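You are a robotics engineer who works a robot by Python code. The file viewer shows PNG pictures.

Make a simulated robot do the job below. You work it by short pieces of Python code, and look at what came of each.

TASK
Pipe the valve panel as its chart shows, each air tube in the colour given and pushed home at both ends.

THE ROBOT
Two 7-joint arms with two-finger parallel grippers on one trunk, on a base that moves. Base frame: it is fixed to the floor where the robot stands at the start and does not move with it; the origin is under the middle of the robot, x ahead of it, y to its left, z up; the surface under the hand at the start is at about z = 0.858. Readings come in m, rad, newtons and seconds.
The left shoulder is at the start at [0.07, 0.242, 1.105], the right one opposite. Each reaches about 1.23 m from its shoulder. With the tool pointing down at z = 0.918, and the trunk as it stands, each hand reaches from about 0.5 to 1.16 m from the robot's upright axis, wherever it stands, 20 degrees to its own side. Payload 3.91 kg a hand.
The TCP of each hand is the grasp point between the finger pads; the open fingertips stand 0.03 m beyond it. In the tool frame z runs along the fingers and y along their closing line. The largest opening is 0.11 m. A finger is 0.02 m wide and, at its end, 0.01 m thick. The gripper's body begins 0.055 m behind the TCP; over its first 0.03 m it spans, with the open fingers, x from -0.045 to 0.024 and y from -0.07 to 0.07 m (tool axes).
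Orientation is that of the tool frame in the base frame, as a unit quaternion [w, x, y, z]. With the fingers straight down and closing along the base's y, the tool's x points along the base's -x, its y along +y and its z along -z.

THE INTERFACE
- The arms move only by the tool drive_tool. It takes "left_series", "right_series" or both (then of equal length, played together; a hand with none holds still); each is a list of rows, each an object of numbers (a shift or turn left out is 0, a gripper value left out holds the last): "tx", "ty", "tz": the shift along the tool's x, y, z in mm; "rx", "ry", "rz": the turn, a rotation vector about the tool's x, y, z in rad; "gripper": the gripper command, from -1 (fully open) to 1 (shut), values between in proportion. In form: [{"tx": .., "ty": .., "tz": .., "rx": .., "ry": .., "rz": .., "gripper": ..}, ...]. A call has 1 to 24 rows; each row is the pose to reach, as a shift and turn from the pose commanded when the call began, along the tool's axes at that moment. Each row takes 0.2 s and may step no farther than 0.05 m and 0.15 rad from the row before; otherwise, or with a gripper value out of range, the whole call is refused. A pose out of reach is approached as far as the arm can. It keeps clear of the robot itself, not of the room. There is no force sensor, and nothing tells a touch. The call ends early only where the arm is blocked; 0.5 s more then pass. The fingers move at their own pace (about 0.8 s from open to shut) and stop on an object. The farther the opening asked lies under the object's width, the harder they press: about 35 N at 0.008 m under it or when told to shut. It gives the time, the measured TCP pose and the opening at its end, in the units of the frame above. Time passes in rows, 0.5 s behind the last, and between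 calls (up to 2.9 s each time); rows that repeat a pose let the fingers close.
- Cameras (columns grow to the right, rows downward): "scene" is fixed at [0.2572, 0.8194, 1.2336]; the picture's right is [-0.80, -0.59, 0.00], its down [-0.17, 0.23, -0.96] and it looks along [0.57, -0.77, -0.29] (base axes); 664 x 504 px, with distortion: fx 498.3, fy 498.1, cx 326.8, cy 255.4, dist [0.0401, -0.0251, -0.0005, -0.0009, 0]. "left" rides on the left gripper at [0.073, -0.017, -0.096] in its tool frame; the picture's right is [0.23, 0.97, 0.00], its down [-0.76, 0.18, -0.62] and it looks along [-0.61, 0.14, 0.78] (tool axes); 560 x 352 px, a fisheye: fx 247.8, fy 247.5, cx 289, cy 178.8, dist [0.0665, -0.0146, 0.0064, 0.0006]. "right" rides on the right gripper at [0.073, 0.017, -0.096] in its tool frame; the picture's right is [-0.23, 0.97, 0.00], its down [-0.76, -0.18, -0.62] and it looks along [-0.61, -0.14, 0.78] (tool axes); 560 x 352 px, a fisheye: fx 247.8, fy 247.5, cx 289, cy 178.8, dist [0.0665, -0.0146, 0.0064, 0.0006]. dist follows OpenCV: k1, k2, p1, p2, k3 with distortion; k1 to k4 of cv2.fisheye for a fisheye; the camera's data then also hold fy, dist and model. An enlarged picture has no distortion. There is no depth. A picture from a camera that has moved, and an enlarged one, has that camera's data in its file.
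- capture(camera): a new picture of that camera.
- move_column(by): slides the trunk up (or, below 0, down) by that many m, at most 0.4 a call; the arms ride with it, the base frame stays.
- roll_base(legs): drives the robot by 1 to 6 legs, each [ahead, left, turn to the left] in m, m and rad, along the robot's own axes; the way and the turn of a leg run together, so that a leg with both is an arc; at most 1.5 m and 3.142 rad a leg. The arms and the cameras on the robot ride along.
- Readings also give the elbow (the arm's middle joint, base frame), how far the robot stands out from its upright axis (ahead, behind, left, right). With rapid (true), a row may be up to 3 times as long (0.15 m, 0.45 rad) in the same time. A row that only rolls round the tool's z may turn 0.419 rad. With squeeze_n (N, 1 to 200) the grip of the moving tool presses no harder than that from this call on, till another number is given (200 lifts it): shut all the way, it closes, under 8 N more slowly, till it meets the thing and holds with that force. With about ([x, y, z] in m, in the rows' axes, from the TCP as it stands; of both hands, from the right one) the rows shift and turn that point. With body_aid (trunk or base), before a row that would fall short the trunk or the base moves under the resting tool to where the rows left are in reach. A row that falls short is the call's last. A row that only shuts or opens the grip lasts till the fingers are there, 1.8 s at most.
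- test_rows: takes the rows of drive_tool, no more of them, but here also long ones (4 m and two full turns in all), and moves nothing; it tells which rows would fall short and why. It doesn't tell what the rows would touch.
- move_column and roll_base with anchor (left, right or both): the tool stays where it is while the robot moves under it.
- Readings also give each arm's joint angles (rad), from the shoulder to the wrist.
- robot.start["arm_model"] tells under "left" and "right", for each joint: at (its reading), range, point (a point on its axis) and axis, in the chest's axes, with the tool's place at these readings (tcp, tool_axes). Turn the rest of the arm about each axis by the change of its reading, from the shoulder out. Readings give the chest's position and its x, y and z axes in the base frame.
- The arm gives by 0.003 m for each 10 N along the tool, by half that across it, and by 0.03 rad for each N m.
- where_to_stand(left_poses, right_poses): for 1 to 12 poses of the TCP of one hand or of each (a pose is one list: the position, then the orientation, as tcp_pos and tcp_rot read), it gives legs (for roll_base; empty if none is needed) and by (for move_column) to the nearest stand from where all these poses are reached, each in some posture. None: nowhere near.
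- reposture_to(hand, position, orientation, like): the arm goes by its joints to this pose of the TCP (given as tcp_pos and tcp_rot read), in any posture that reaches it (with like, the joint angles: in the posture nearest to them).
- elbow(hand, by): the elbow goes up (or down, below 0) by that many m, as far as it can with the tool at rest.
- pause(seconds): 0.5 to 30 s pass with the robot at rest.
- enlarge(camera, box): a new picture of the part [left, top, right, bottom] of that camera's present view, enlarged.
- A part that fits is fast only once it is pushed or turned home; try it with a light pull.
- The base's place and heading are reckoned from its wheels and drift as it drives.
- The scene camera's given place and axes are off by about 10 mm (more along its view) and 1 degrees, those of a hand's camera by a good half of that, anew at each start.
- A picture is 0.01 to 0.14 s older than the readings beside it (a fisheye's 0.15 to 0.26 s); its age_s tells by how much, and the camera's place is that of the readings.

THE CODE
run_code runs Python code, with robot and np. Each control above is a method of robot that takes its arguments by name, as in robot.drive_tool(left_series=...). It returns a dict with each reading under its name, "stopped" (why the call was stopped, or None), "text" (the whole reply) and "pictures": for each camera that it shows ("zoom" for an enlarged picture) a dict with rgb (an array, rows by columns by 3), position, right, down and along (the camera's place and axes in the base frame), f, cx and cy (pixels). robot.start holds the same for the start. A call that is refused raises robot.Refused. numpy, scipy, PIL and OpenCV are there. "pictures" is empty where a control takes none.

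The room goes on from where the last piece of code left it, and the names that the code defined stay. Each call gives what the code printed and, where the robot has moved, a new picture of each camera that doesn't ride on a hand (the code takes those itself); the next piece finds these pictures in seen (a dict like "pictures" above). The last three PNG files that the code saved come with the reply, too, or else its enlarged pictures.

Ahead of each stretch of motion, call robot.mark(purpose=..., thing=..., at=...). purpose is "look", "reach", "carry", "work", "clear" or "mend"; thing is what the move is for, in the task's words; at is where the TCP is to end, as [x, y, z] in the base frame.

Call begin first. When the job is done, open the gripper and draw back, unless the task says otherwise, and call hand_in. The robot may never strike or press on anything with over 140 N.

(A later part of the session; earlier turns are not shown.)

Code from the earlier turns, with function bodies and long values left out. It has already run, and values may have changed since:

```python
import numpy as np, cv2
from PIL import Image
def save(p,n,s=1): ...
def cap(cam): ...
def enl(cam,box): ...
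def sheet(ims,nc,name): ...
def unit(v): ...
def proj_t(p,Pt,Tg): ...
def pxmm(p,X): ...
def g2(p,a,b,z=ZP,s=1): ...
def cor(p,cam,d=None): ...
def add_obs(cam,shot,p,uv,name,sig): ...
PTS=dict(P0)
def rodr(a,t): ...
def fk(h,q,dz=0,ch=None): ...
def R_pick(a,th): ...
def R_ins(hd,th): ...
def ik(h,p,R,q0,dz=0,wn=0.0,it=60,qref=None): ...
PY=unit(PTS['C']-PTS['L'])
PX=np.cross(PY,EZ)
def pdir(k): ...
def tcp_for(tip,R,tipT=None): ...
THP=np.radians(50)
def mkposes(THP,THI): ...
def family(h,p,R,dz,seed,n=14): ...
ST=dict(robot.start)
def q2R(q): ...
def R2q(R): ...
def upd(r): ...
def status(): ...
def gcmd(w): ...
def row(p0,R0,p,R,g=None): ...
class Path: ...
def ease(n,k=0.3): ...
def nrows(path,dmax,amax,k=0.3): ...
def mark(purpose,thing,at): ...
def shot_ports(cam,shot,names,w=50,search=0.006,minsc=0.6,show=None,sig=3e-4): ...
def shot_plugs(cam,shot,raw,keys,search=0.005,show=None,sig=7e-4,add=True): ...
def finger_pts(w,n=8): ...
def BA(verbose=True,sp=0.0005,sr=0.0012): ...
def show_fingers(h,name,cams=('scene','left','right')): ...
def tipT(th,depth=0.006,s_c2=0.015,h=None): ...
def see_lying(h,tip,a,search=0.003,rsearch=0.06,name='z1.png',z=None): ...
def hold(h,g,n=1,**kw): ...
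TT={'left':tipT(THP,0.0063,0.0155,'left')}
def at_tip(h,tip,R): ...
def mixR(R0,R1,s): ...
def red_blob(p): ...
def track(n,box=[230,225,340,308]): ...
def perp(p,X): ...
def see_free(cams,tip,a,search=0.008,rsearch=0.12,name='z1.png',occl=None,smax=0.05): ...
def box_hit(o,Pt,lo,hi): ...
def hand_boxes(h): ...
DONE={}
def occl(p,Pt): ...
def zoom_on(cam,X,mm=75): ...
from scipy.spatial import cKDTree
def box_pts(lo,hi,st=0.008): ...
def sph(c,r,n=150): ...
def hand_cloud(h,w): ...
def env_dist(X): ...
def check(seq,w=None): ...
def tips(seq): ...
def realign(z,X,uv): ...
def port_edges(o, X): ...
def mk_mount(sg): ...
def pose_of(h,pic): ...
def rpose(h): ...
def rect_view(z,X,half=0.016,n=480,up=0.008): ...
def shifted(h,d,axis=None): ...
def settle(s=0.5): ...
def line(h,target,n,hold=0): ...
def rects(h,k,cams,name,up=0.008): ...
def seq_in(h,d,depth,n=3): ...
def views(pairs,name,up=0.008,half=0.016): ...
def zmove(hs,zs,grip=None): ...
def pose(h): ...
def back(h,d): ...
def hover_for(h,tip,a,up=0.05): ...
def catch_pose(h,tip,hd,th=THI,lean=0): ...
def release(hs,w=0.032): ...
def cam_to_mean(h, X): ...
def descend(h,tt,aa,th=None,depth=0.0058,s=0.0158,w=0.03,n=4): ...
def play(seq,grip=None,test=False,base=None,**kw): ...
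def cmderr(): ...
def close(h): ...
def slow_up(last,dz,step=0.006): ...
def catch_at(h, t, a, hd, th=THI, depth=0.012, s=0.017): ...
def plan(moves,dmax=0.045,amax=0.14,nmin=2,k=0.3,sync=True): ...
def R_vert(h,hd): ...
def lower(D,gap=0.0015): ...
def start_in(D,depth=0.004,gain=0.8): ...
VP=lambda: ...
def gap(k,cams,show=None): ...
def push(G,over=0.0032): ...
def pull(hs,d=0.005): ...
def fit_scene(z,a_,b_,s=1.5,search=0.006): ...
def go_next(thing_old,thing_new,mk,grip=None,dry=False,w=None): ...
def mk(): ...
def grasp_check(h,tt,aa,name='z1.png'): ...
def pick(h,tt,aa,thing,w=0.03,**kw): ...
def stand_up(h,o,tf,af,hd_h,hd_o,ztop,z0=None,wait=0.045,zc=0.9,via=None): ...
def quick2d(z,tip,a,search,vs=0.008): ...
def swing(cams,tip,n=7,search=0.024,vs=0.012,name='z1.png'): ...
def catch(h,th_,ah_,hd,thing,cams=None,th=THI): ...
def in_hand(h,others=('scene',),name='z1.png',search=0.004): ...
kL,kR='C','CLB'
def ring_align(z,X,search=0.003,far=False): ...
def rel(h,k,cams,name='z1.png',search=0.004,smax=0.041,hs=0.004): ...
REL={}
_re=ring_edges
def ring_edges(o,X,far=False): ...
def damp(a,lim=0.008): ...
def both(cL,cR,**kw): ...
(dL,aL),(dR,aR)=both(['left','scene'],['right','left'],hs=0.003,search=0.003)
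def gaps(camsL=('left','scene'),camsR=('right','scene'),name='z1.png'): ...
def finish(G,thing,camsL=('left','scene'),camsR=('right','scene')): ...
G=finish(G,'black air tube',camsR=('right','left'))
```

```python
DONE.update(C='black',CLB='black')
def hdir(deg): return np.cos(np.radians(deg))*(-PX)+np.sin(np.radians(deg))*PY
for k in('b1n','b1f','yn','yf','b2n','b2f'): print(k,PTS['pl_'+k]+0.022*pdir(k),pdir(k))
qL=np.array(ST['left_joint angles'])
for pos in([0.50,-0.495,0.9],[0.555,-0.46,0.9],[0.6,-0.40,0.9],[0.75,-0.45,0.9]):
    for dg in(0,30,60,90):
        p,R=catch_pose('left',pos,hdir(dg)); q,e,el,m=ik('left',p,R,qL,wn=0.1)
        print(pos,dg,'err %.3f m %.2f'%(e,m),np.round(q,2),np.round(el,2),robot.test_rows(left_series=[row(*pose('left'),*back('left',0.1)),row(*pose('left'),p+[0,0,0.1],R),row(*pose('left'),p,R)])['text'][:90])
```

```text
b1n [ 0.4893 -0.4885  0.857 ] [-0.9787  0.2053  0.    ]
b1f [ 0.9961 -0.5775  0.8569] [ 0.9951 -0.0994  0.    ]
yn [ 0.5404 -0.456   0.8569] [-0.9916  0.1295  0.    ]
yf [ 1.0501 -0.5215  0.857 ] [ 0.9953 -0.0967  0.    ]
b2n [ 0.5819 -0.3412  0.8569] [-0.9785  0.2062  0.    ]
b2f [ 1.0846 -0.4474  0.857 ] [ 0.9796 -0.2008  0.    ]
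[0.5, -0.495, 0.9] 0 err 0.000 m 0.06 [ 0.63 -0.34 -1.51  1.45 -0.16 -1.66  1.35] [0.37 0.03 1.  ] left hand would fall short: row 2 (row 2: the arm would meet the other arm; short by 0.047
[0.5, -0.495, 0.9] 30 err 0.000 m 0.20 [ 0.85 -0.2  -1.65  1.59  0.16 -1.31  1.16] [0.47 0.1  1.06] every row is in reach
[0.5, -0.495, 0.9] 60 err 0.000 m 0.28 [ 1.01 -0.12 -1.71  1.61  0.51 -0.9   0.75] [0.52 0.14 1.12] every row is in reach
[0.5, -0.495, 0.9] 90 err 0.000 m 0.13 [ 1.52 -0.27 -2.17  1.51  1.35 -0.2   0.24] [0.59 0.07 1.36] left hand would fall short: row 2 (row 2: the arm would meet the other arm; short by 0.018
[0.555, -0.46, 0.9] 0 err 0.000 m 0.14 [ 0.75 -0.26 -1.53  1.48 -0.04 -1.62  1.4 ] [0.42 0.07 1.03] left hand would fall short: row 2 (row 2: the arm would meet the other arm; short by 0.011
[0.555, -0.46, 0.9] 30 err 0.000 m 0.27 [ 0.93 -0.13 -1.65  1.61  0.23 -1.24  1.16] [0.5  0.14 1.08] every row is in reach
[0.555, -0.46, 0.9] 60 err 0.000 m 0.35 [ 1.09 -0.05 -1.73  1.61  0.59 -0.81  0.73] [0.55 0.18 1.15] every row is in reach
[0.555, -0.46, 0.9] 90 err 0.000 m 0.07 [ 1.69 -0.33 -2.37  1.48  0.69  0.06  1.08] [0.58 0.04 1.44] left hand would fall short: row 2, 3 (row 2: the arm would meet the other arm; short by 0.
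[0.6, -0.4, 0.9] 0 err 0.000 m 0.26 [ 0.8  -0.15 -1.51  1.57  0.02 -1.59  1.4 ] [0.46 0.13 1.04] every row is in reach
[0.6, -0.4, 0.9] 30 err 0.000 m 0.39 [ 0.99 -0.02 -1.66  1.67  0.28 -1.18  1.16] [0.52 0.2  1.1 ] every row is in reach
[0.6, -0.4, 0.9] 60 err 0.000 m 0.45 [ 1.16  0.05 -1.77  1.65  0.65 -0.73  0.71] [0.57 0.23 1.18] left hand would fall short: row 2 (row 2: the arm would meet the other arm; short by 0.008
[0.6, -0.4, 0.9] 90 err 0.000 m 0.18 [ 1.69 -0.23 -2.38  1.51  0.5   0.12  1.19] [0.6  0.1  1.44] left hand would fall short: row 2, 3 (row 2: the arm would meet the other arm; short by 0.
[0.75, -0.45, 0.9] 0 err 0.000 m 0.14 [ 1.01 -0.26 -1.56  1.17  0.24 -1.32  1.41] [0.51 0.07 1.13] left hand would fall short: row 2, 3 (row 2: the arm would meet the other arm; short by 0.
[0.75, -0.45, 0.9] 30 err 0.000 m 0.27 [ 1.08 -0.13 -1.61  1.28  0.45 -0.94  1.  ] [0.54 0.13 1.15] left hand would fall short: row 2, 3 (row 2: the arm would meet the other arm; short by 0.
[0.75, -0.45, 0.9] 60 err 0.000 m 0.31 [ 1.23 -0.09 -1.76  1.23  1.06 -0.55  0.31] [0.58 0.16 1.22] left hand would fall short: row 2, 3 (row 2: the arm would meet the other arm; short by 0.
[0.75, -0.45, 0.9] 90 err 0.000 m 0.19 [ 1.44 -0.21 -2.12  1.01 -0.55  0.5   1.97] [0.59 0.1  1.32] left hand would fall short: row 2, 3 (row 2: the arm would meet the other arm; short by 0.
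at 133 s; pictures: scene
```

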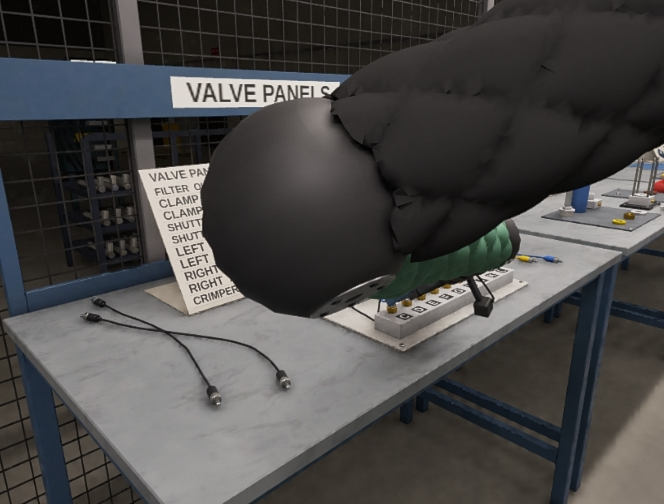

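```python
def check(seq,w=None):
    w=w or {}; cl={h:hand_cloud(h,w.get(h,ST[h+'_gripper_width'])) for h in('left','right')}
    n=max(len(s) for s in seq.values()); q={h:np.array(ST[h+'_joint angles']) for h in cl}; best={}; EL={}
    for i in range(n):
        W={};FA={}
        for h in cl:
            p,R=seq[h][min(i,len(seq[h])-1)] if h in seq else pose(h)
            W[h]=cl[h]@R.T+p
            q[h],e,el,m=ik(h,p,R,q[h],wn=0.05,it=15); FA[h]=np.linspace(p-0.19*R[:,2],el,25); EL[h]=el
            if h in seq:
                for k,v in list(env_dist(W[h]).items())+[('jm',m),('forearm',min(env_dist(FA[h]).values())-0.07)]:
                    if v<best.get(h[0]+k,(9,))[0]: best[h[0]+k]=(v,i)
        T=cKDTree(W['left']); v=T.query(W['right'])[0].min()
        v2=min(T.query(FA['right'])[0].min()-0.06,cKDTree(W['right']).query(FA['left'])[0].min()-0.06,cKDTree(FA['left']).query(FA['right'])[0].min()-0.12)
        for k,vv in(('hands',v),('arms',v2)):
            if vv<best.get(k,(9,))[0]: best[k]=(vv,i)
    print('n',n,{k:(round(float(v),3),i) for k,(v,i) in best.items() if v<(0.05 if k[1:]!='jm' else 0.25) or k in('hands','arms')},'end elbows',{h:np.round(e,2) for h,e in EL.items()})
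aa=pdir('b1f'); tt=PTS['pl_b1f']+0.022*aa; hv=hover_for('right',tt,aa)
def mk():
    bL=back('left',0.07); bR=back('right',0.07); cw=catch_pose('left',[0.56,-0.20,1.02],hdir(30))
    return {'left':[bL,(np.array([0.565,0.02,1.05]),mixR(bL[1],cw[1],0.3)),cw],'right':[bR,(np.array([0.87,-0.33,1.06]),mixR(bR[1],hv[1],0.45)),hv]}
go_next('black air tube',('blue air tube','right'),mk,dry=True)
```

```text
n 24 {'lblocks': (0.013, 0), 'lports': (0.005, 1), 'ljm': (0.125, 9), 'rblocks': (0.01, 0), 'rports': (0.005, 0), 'hands': (0.176, 0), 'arms': (0.25, 0)} end elbows {'left': array([0.53, 0.39, 1.15]), 'right': array([ 0.39, -0.67,  1.28])}
every row is in reach
at 133 s; pictures: scene
```

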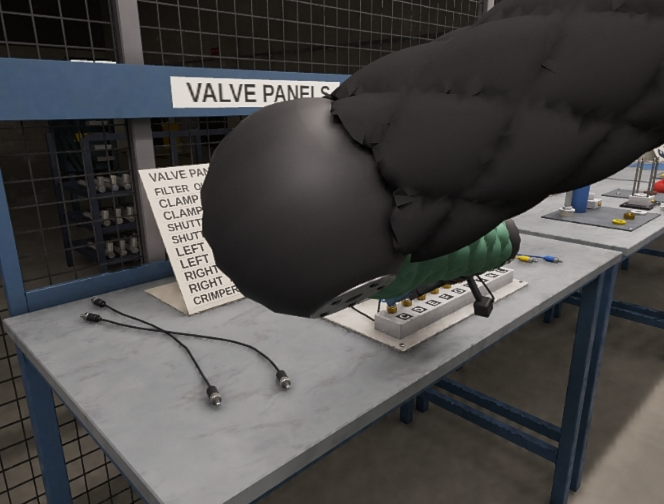

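```python
if go_next('black air tube',('blue air tube','right'),mk,grip={'left':{12:gcmd(0.06)}}):
    tt,aa=see_lying('right',tt,aa,search=0.005,rsearch=0.12)
    save(enl('scene',[270,215,480,360]),'z2.png'); save(cap('right'),'r.png',2)
```

```text
spring {'left': array([-1.1, -0.1,  1.3]), 'right': array([-0.1, -0.8,  1.2])} 0.0319 0.0315
n 24 {'lblocks': (0.015, 0), 'lports': (0.006, 1), 'ljm': (0.124, 9), 'rblocks': (0.011, 0), 'rports': (0.005, 0), 'hands': (0.177, 0), 'arms': (0.252, 0)} end elbows {'left': array([0.53, 0.39, 1.15]), 'right': array([ 0.39, -0.67,  1.28])}
every row is in reach
left [ 0.5498 -0.188   1.0608] [ 0.363  0.313  0.868 -0.128] w 0.0594 q [ 1.24  0.33 -1.73  2.2   0.39 -1.3   1.33] el [0.56 0.38 1.23]
right [ 0.9548 -0.5756  0.9334] [ 0.018  0.938 -0.049  0.342] w 0.0315 q [ 1.24  0.99 -1.68  1.3   0.94 -0.56 -2.32] el [ 0.38 -0.67  1.29]
t 140.7 chest [0.0131, -0.005, 1.4048]
left meas-cmd [ 2.3 -2.1 -2.4] [ 0.5 -1.3  5.6]
right meas-cmd [-0.3 -1.3  1.4] [ 2.9 -7.1 -3.9]
plug [ 0.994  -0.5778  0.8572] [ 0.9855 -0.1697  0.    ] score 0.54 free z [ 0.9942 -0.5777  0.8566] 0.55
at 141 s; pictures: scene, z1.png, z2.png, r.png
```

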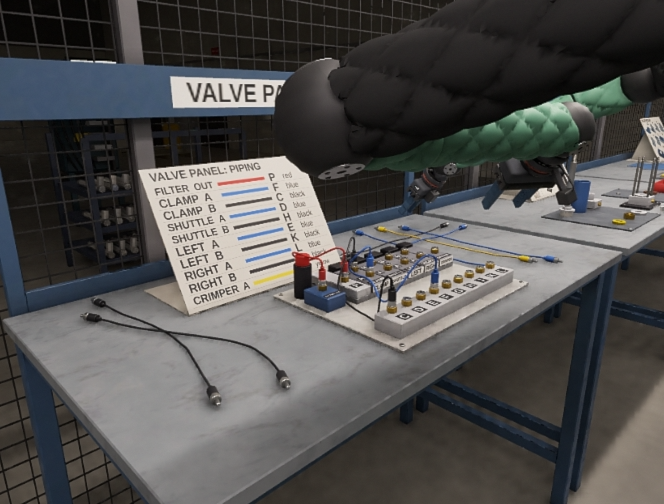

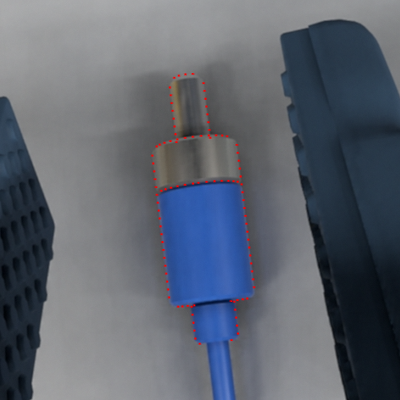

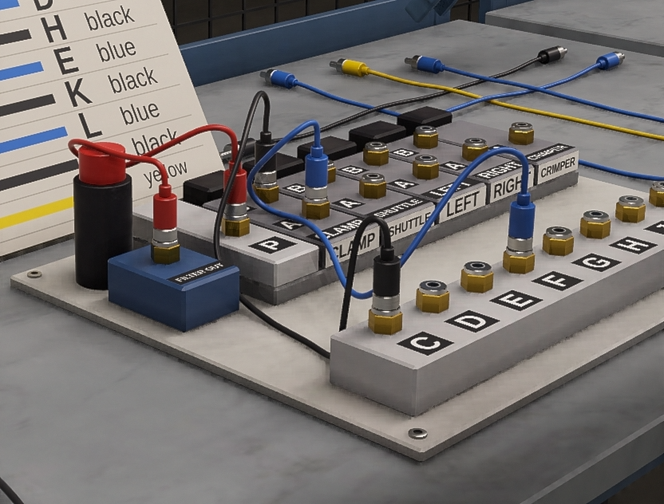

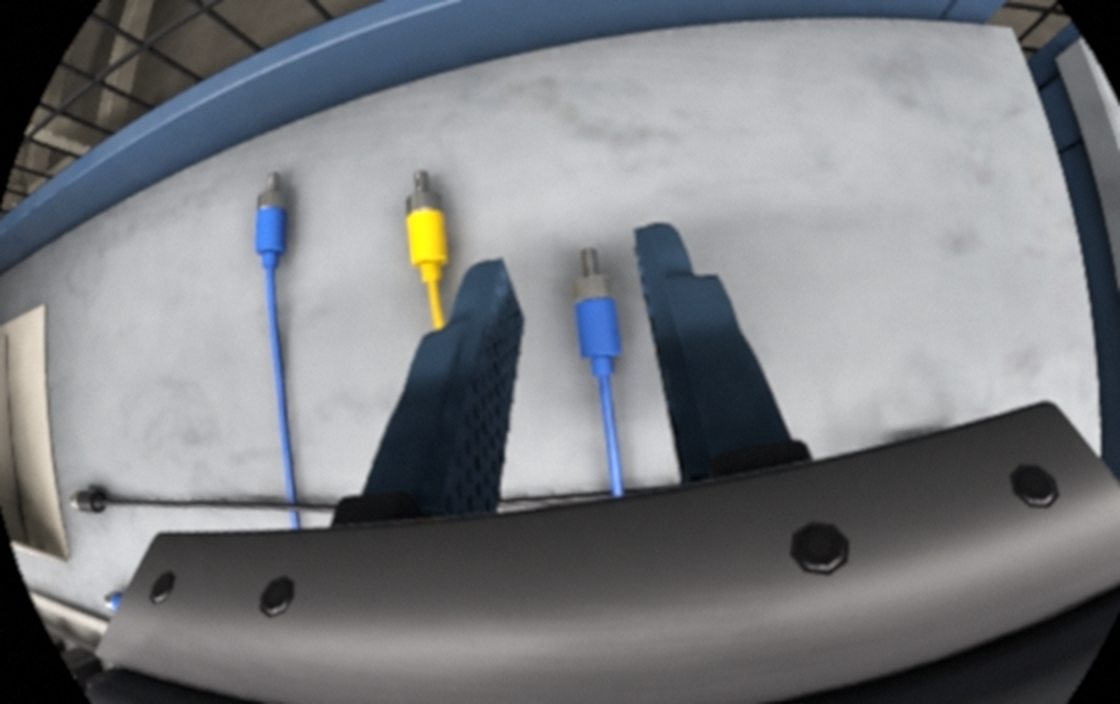

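```python
ok=pick('right',tt,aa,'blue air tube')
def peel(h,o,tf,af,hd_h,hd_o,L,via=(),mid_off=(0,0,0)):
    p,R=pose(h); Rh=R_ins(hd_h,THP); hang=tf-0.014*af; end=np.array([hang[0],hang[1],0])+0.02*unit(hd_h)
    zl=0.85+L-0.137; t0=p+R@TT[h]; e=end+[0,0,zl-0.05]
    w=[(p+[0,0,0.04]+0.015*unit((e-t0)*[1,1,0]),R),at_tip(h,(t0+e)/2+[0,0,0.01]+np.array(mid_off),mixR(R,Rh,0.5)),at_tip(h,e,Rh)]
    cw=catch_pose(o,np.array([hang[0],hang[1],0.91])+0.045*unit(hd_o),hd_o)
    seq=plan({h:w,o:list(via)+[cw]},dmax=0.04,sync=False); seq[h]=seq[h]+slow_up(seq[h][-1],0.10,0.0065)
    return seq,hang
af=pdir('b1n'); tf=PTS['pl_b1n']+0.022*af; hdL=hdir(45)
seq,hang=peel('right','left',tf,af,-PY,hdL,0.517,via=[catch_pose('left',[0.50,-0.36,0.99],hdL)]); check(seq); t=play(seq,test=True); print(t)
if ok and 'every row' in t:
    mark('carry','blue air tube',seq['right'][-1][0]); play(seq); status()
    save(cap('left'),'l.png',1.5)
    th_,ah_=swing(['scene','left'],[hang[0],hang[1],0.9],n=4,name='z2.png')
```

```text
plug minus wanted: along 2.3 side -1.1 up -0.2 score 0.63 c1 z 0.8511
correct [0.0025 0.0007 0.    ]
plug minus wanted: along -0.7 side 0.7 up 0.2 score 0.64 c1 z 0.8510
width 0.0137
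n 41 {'rtable': (0.001, 0), 'hands': (0.166, 16), 'arms': (0.17, 22)} end elbows {'left': array([0.45, 0.16, 1.02]), 'right': array([-0.02, -0.78,  1.4 ])}
every row is in reach
left [ 0.4666 -0.4394  0.9563] [ 0.339  0.426  0.82  -0.177] w 0.0594 q [ 1.11 -0.11 -1.83  1.77  0.34 -1.11  1.22] el [0.54 0.15 1.16]
right [ 0.4949 -0.5332  1.3219] [ 0.326 -0.581  0.695  0.271] w 0.0137 q [ 1.4   1.82 -1.33  2.11  2.45 -1.24 -1.23] el [-0.03 -0.77  1.43]
t 153.7 chest [0.009, -0.0096, 1.4019]
scene lat [-4.  -4.7 15.7  9.2] vert [ -0.3  -2.6 -12.8  -5.1] sc [0.4  0.39 0.58 0.55]
left lat [-17.7  -8.3  15.9  12. ] vert [ -1.   -3.1 -10.4  -3.5] sc [0.44 0.66 0.26 0.73]
mean tip [ 0.493  -0.4789  0.908 ] [-0.1173  0.1094 -0.9871] [0.4 0.4]
at 156 s; pictures: scene, z1.png, l.png, z2.png
```

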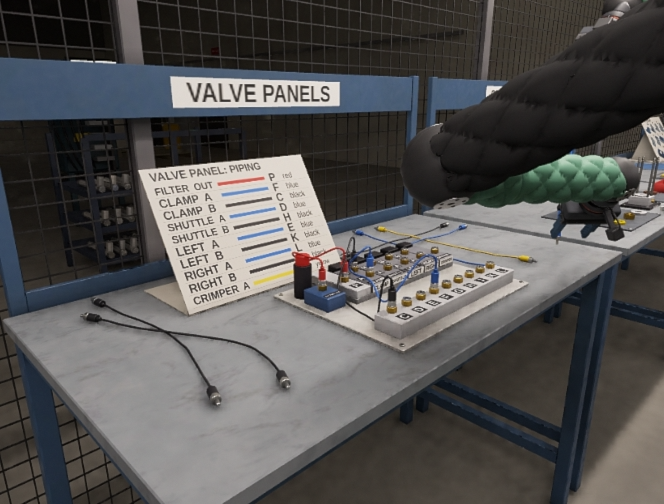

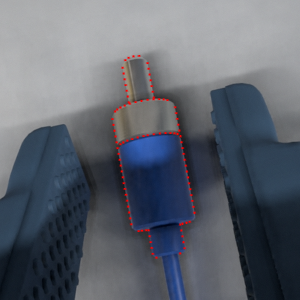

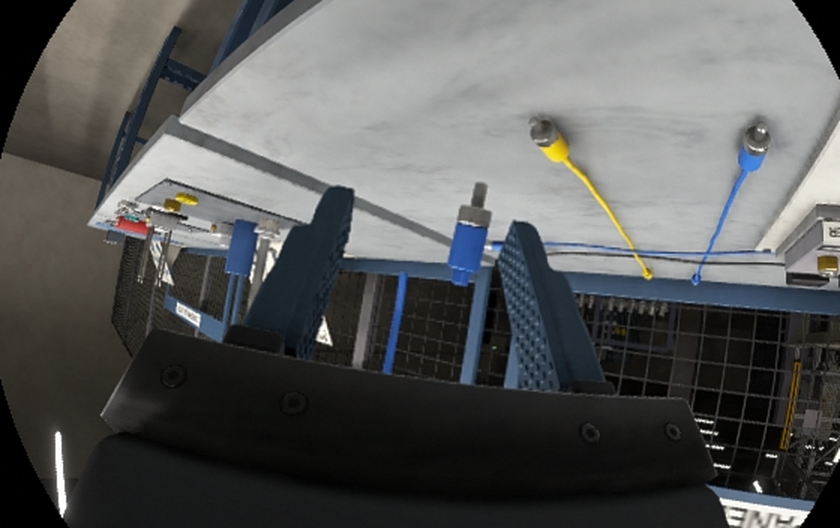

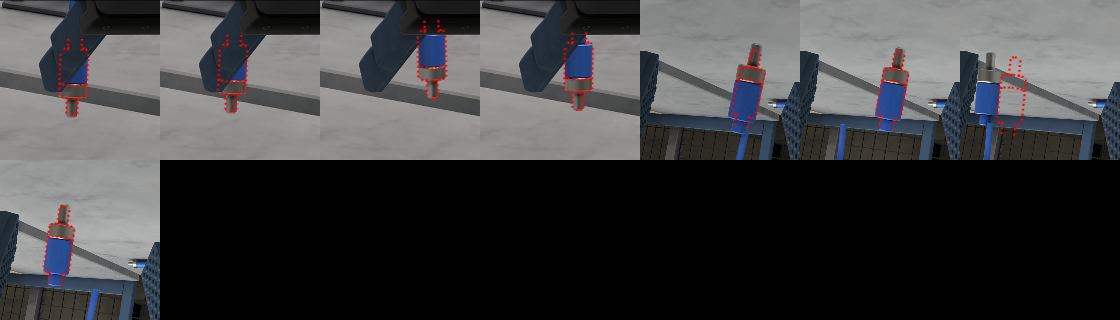

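```python
settle(3.0)
th_,ah_=swing(['scene','left'],[0.497,-0.487,0.905],n=5,name='z2.png')
```

```text
scene lat [-5.2 -3.2  7.9  1.1 -7. ] vert [ 0.7  1.4 -5.9 -2.7  2.1] sc [0.48 0.49 0.59 0.48 0.45]
left lat [-3.2 -2.4 20.2 10.2 -8.6] vert [ 0.7  1.3 -3.5 -2.2  1.4] sc [0.74 0.73 0.52 0.6  0.71]
mean tip [ 0.4959 -0.496   0.9036] [-0.1215  0.1115 -0.9863] [0.1 0.1]
at 165 s; pictures: scene, z2.png
```

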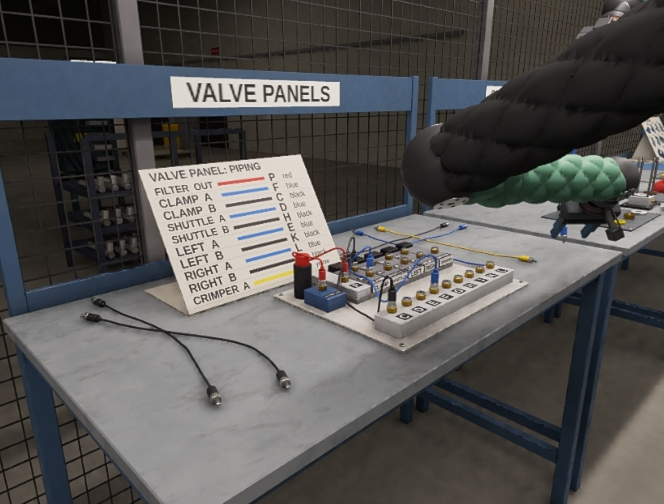

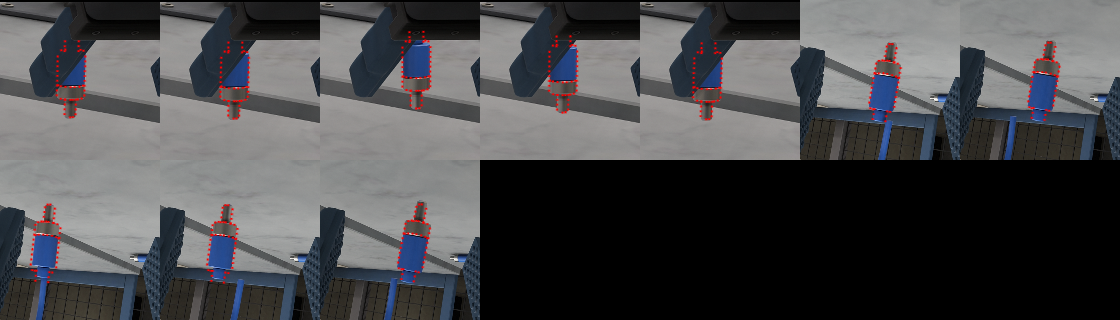

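```python
settle(7.0)
th_,ah_=swing(['scene','left'],[0.497,-0.49,0.903],n=5,search=0.018,vs=0.008,name='z2.png')
```

```text
scene lat [-0.6 -0.6 -0.7 -0.7 -0.7] vert [-2.2 -2.2 -2.2 -2.2 -2.2] sc [0.48 0.49 0.48 0.49 0.49]
left lat [4.4 4.4 4.4 4.4 4.4] vert [-1.9 -2.  -1.9 -2.  -1.9] sc [0.73 0.74 0.73 0.71 0.73]
mean tip [ 0.4971 -0.4986  0.903 ] [-0.1129  0.0786 -0.9905] [0.1 0.1]
at 173 s; pictures: scene, z2.png
```

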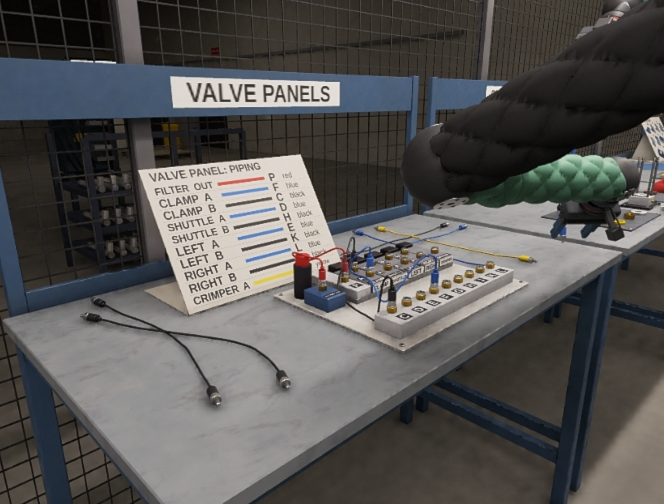

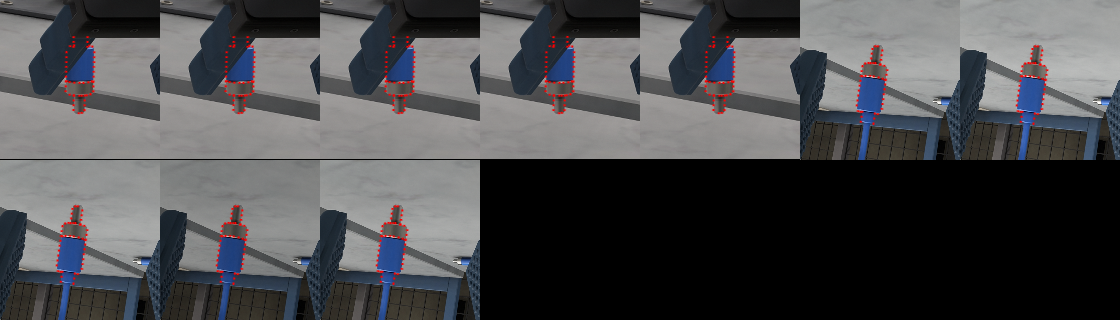

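```python
ok=catch('left',th_+[0,0.001,0],ah_,hdL,'blue air tube')
if ok: in_hand('left',['scene'],'z1.png'); in_hand('right',[],'z2.png')
```

```text
n 5 {'ljm': (0.22, 4), 'hands': (0.181, 4), 'arms': (0.177, 4)} end elbows {'left': array([0.52, 0.1 , 1.13]), 'right': array([-0.02, -0.79,  1.41])}
view scores [np.float64(0.66), np.float64(0.68)] tri res mm [0. 0.]
plug [ 0.4967 -0.4999  0.9021] [-0.1241  0.1135 -0.9857] 0.67
off: toward hand -2.5 side -0.9 up -0.5
width 0.0138
   scene shift [ 0.1 -1.4] turn -1.3 0.49
left [20.81 -0.95 42.93] was [19.5 -1.8 43.1] ang 46.6 0.4 0.51
right [16.04  0.21 44.64] was [16.7 -0.2 44.9] ang 49.9 0.6 0.69
at 176 s; pictures: scene, z3.png, z1.png, z2.png
```

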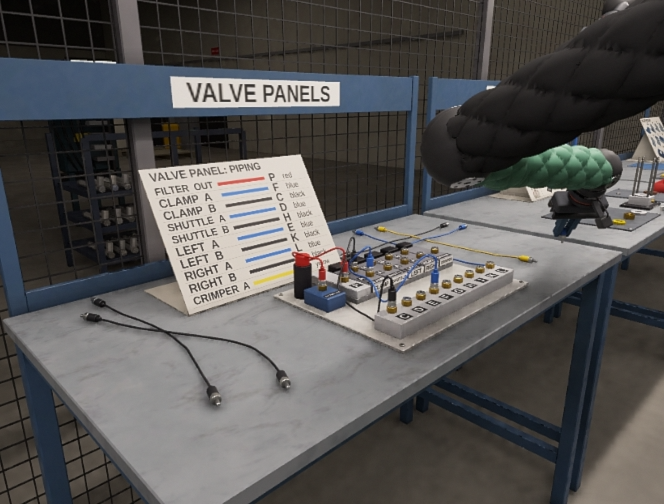

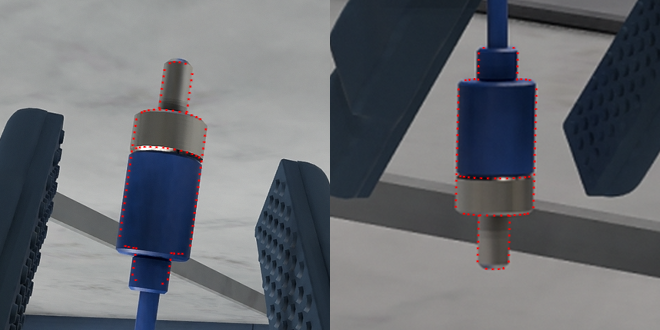

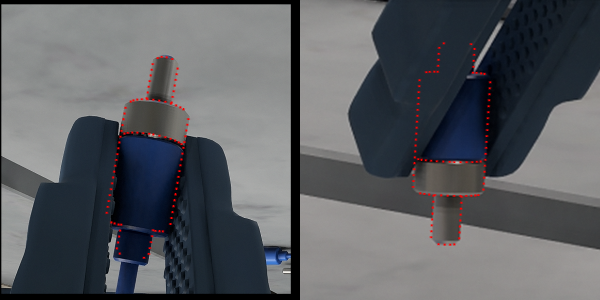

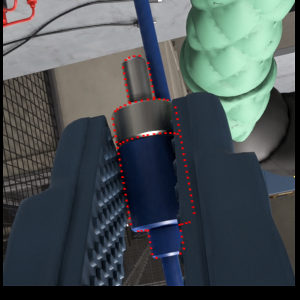

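```python
def carry(first,thing,offL=(0.012,0.015),offR=(0.005,0.015),hi=0.17,dry=False,dmax=0.04):
    RR=R_vert('right',-PY); RL=R_vert('left',-PX); wL=[];wR=[]
    for (a,b,s) in first:
        wL.append(at_tip('left',a,mixR(pose('left')[1],RL,s))); wR.append(at_tip('right',b,RR))
    for f,z in((1.5,hi),(0.35,0.06),(0,0.007)):
        wL.append(at_tip('left',PTS[kL]+[offL[0]*f,offL[1]*f,z],RL)); wR.append(at_tip('right',PTS[kR]+[offR[0]*f,offR[1]*f,z+(0.03 if z==hi else 0)],RR))
    seq=plan({'left':wL,'right':wR},dmax=dmax); check(seq); tips(seq); t=play(seq,test=True); print(t)
    if dry or 'every row' not in t: return False
    mark('carry',thing,wR[-1][0]); play(seq); settle(); status(); return True
kL,kR='D','SHA'
first=[([0.53,-0.42,1.0],[0.60,-0.47,1.28],0.25),([0.60,-0.17,1.09],[0.73,-0.29,1.19],0.7)]
carry(first,'blue air tube',dry=True)
```

```text
n 40 {'lblocks': (0.034, 39), 'lports': (0.014, 35), 'ljm': (0.195, 25), 'rblocks': (0.028, 39), 'rports': (0.021, 39), 'hands': (0.139, 28), 'arms': (0.162, 7)} end elbows {'left': array([0.4 , 0.57, 1.14]), 'right': array([ 0.39, -0.62,  1.16])}
boot span [0.381 0.38  0.377 0.371 0.363 0.351 0.338 0.322 0.307 0.294 0.283 0.269 0.255 0.241 0.228 0.217 0.209 0.204 0.202 0.201 0.201 0.201 0.201 0.2
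 0.2   0.199 0.198 0.196 0.196 0.197 0.198 0.199 0.2   0.2   0.201 0.201 0.201 0.201 0.201 0.201]
every row is in reach
at 176 s; pictures: scene
```

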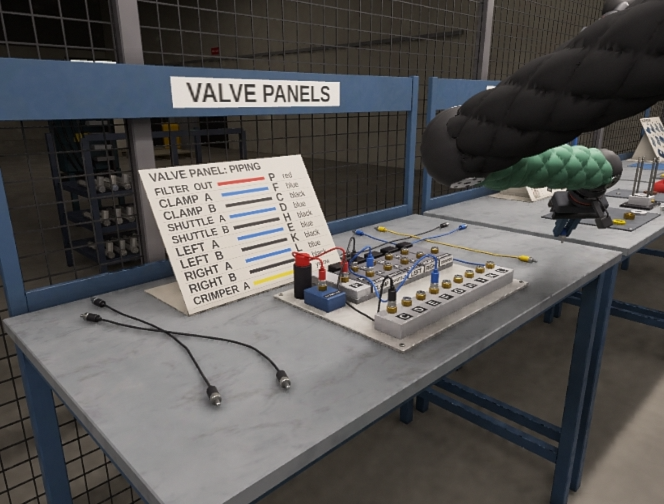

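```python
def handviews(n='l.png'):
    Image.fromarray(np.vstack([cv2.resize(cap(c)['rgb'][::-1,::-1][90:330],None,fx=1.8,fy=1.8,interpolation=cv2.INTER_CUBIC) for c in('left','right')])).save(n)
if carry(first,'blue air tube',dmax=0.045):
    handviews()
    (dL,aL),(dR,aR)=both(['left','scene','right'],['right','scene','left'])
```

```text
n 36 {'lblocks': (0.034, 35), 'lports': (0.014, 31), 'ljm': (0.196, 23), 'rblocks': (0.028, 35), 'rports': (0.021, 35), 'hands': (0.139, 25), 'arms': (0.162, 6)} end elbows {'left': array([0.4 , 0.57, 1.15]), 'right': array([ 0.39, -0.62,  1.17])}
boot span [0.381 0.38  0.375 0.368 0.357 0.342 0.326 0.309 0.294 0.281 0.266 0.25  0.235 0.222 0.212 0.205 0.202 0.201 0.201 0.201 0.201 0.2   0.199 0.198
 0.196 0.196 0.197 0.198 0.199 0.2   0.2   0.201 0.201 0.201 0.201 0.201]
every row is in reach
left [0.6266 0.0503 0.9557] [ 0.398  0.078  0.914 -0.035] w 0.0139 q [ 1.07  0.7  -1.75  2.19  0.12 -1.34  1.58] el [0.45 0.57 1.19]
right [ 0.7639 -0.1316  0.948 ] [ 0.323 -0.586  0.693  0.269] w 0.0137 q [ 1.12  0.86 -1.58  1.72  1.91 -0.57 -0.94] el [ 0.41 -0.63  1.24]
t 186.4 chest [0.0129, -0.0011, 1.4047]
  left hole 1.10 [-0.5 -0.2] ring 0.64 [-0.4 -0.4] plug 0.59 shift [-1.   0.1] 
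  scene hole 1.11 [-0.1 -0.1] ring 0.74 [-0.1 -0.1] plug 0.67 shift [ 4.9 -0.2] 
  right hole 0.52 [0.4 0. ] ring 0.64 [ 0.4 -0.1] plug 0.38 shift [-3.8 -2. ] DROPPED
left D tip-port mm [-5.21  0.72 10.97] res [0.01 0.06] | joint [-5.5   0.86 10.99] axis [-0.011  0.004] | pred [ 0.8 -0.6  9.2] views 2
  right hole 0.99 [0.6 0.2] ring 0.62 [ 0.6 -0. ] plug 0.57 shift [ 0.6 -0.3] 
  scene hole 0.07 [-0.7  0.6] ring 0.08 [0.4 0.5] plug 0.06 shift [-5.9 -2.3] DROPPED
  left hole 0.40 [-0.9  0.1] ring 0.37 [-1.   0.1] plug 0.72 shift [ 1.1 -0.6] DROPPED
right SHA tip-port mm [-1.29 -0.04  5.74] res [0.] | joint [-1.06  1.34  5.59] axis [-0.022  0.03 ] | pred [-1.9  0.   5.4] views 1
at 186 s; pictures: scene, l.png, z1.png
```

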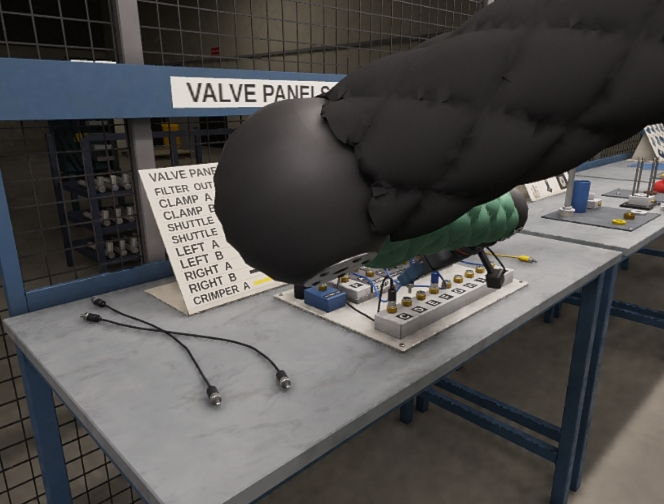

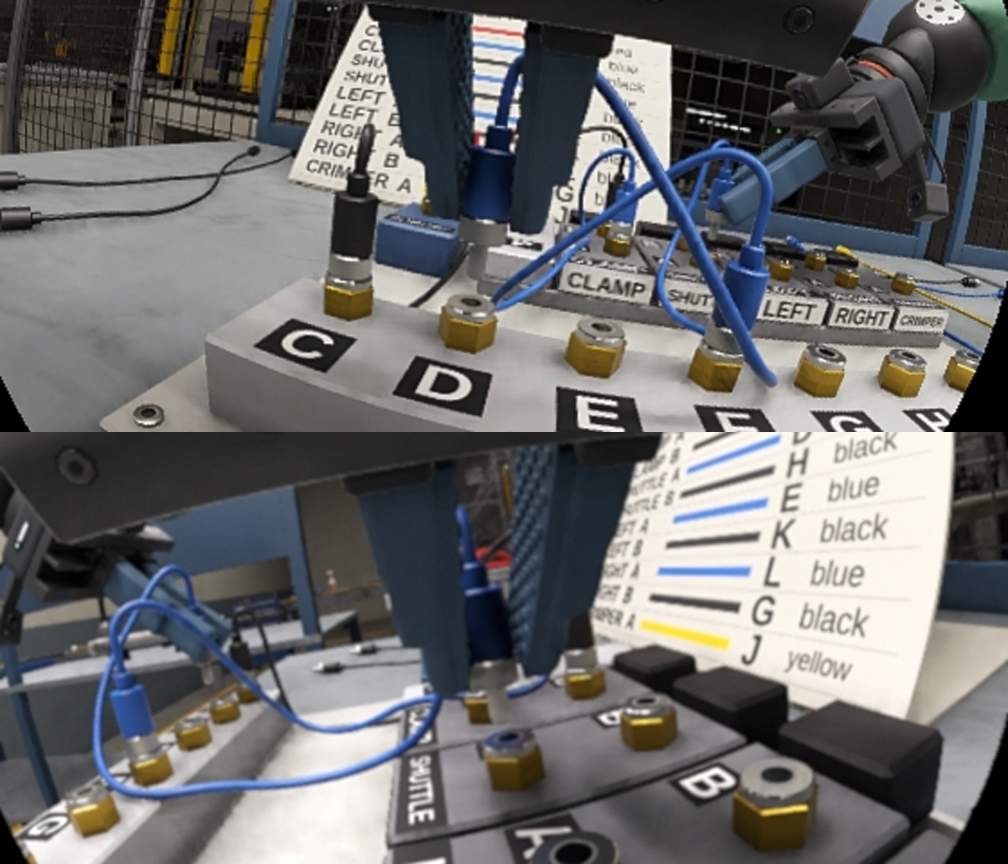

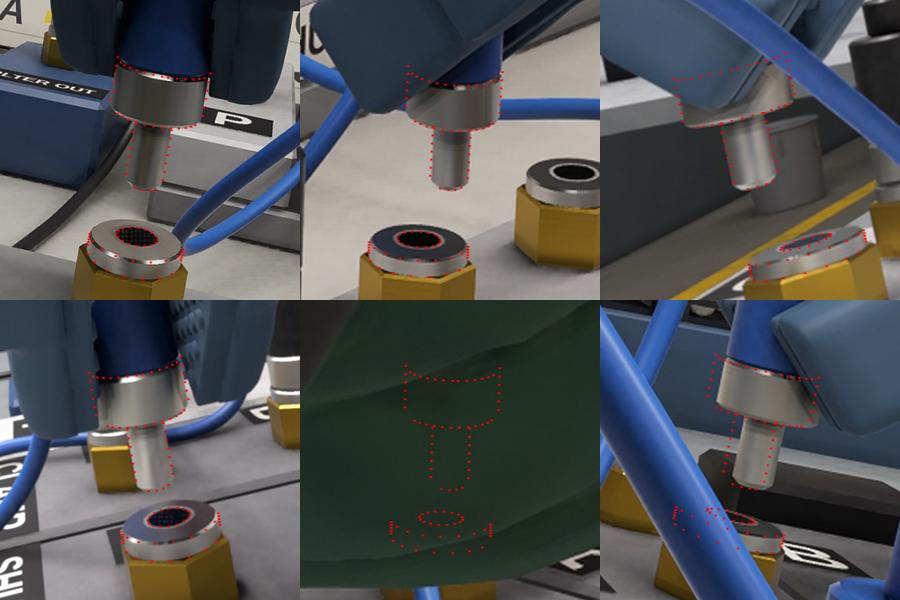

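```python
def adopt(h,k,d):
    p,R=pose(h); TT[h]=R.T@(PTS[k]+d-p); print(h,'TT',TT[h])
adopt('left',kL,dL)
RR=R_vert('right',-PY)
w=[at_tip('right',[0.745,-0.10,1.07],RR),at_tip('right',[0.685,-0.05,1.245],RR)]
seq=plan({'right':w},dmax=0.035); check(seq); tips(seq); t=play(seq,test=True); print(t)
if 'every row' in t:
    mark('mend','blue air tube',w[-1][0]); play(seq); status(); handviews()
```

```text
left TT [ 0.0238 -0.0006  0.0371]
n 15 {'rblocks': (0.028, 0), 'rports': (0.021, 0), 'hands': (0.142, 1), 'arms': (0.218, 11)} end elbows {'left': array([0.41, 0.57, 1.13]), 'right': array([ 0.42, -0.65,  1.34])}
boot span [0.204 0.204 0.204 0.207 0.214 0.226 0.24  0.257 0.274 0.293 0.312 0.33  0.343 0.349 0.35 ]
every row is in reach
left [0.6267 0.0503 0.9556] [ 0.397  0.078  0.914 -0.036] w 0.0139 q [ 1.07  0.7  -1.75  2.19  0.12 -1.33  1.58] el [0.45 0.56 1.19]
right [ 0.6811 -0.0756  1.2866] [ 0.323 -0.586  0.693  0.269] w 0.0137 q [ 1.54  0.95 -1.52  2.12  1.81 -0.77 -0.34] el [ 0.42 -0.66  1.4 ]
t 189.9 chest [0.0128, -0.001, 1.4082]
at 190 s; pictures: scene, l.png
```

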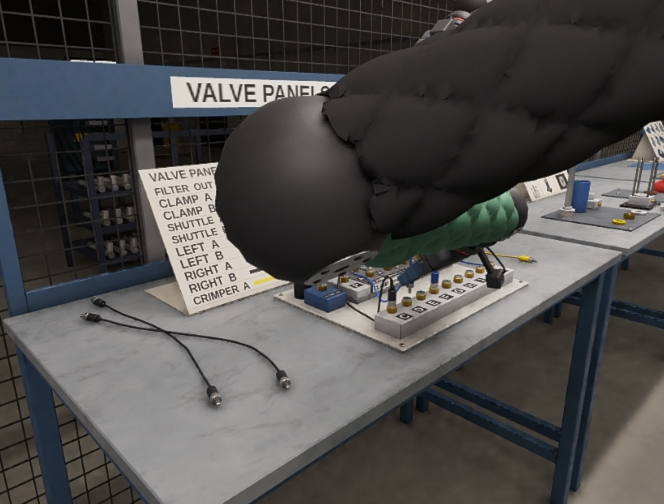

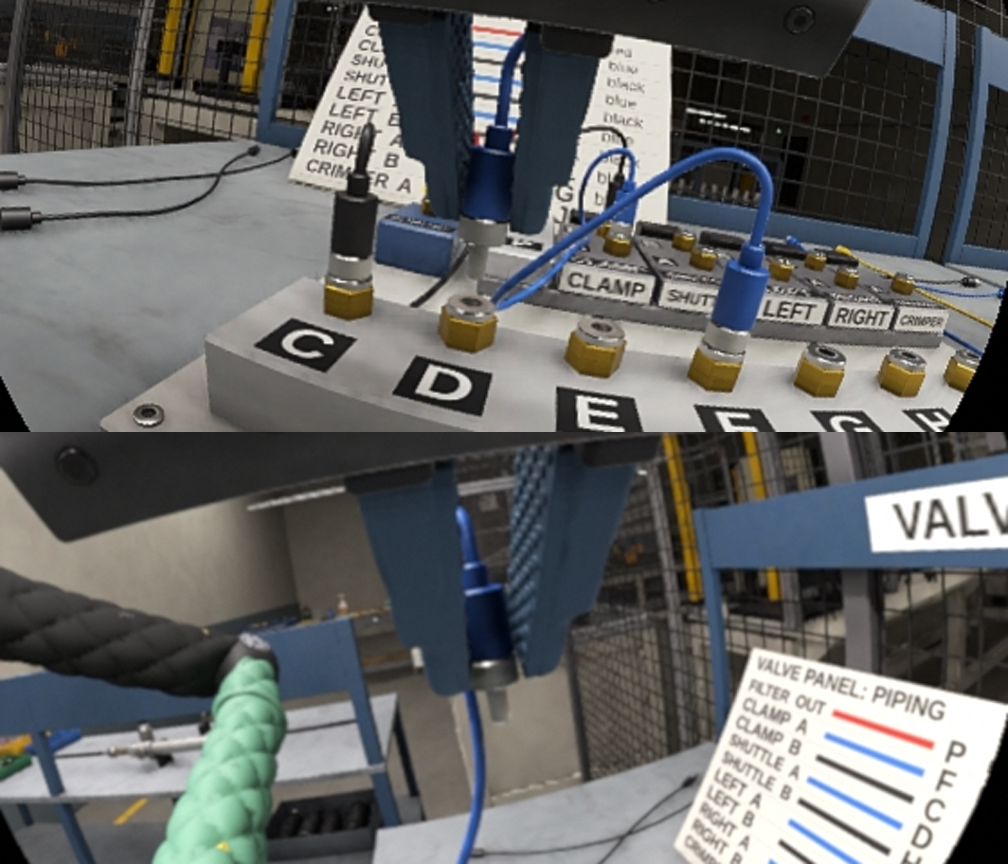

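```python
w=[at_tip('right',[0.79,0.05,1.19],RR),at_tip('right',[0.79,0.02,1.075],RR),at_tip('right',[0.768,-0.07,1.005],RR),at_tip('right',PTS[kR]+[0,0.004,0.04],RR),at_tip('right',PTS[kR]+[0,0,0.007],RR)]
seq=plan({'right':w},dmax=0.028); check(seq); tips(seq); t=play(seq,test=True); print(t)
if 'every row' in t:
    mark('mend','blue air tube',w[-1][0]); play(seq); settle(); handviews()
    (dL,aL),(dR,aR)=both(['left','scene','right'],['right','left'])
```

```text
n 30 {'rblocks': (0.028, 29), 'rports': (0.021, 29), 'hands': (0.135, 17), 'arms': (0.192, 16)} end elbows {'left': array([0.39, 0.56, 1.11]), 'right': array([ 0.39, -0.62,  1.17])}
boot span [0.351 0.351 0.35  0.349 0.347 0.344 0.342 0.338 0.334 0.327 0.318 0.304 0.284 0.262 0.242 0.227 0.216 0.207 0.202 0.2   0.199 0.2   0.203 0.204
 0.204 0.205 0.205 0.205 0.205 0.205]
every row is in reach
  left hole 0.77 [-0.5 -0.2] ring 0.67 [-0.5  0.1] plug 0.57 shift [-0.1 -0.5] 
  scene hole 1.10 [-0.1 -0.1] ring 0.74 [-0.1 -0.1] plug 0.65 shift [-0.1 -0.1] 
  right hole 0.51 [ 1.1 -0.4] ring 0.64 [ 1.1 -0.5] plug 0.60 shift [-0.1  0. ] 
left D tip-port mm [-5.38  0.9  10.93] res [0.15 0.22 0.41] | joint [-5.67  0.92 10.62] axis [-0.008 -0.003] | pred [-5.5  0.8 10.6] views 3
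  right hole 1.00 [ 1.1 -0.4] ring 0.63 [ 1.1 -0.7] plug 0.56 shift [ 1.9 -0.4] 
  left hole 0.32 [ 2.6 -0.2] ring 0.37 [-1.   0.4] plug 0.62 shift [ 0.3 -0.4] DROPPED
right SHA tip-port mm [-0.43  2.77  5.67] res [0.] | joint [-0.51  2.99  5.51] axis [-0.031  0.004] | pred [-2.3  3.2  5.3] views 1
at 197 s; pictures: scene, l.png, z1.png
```

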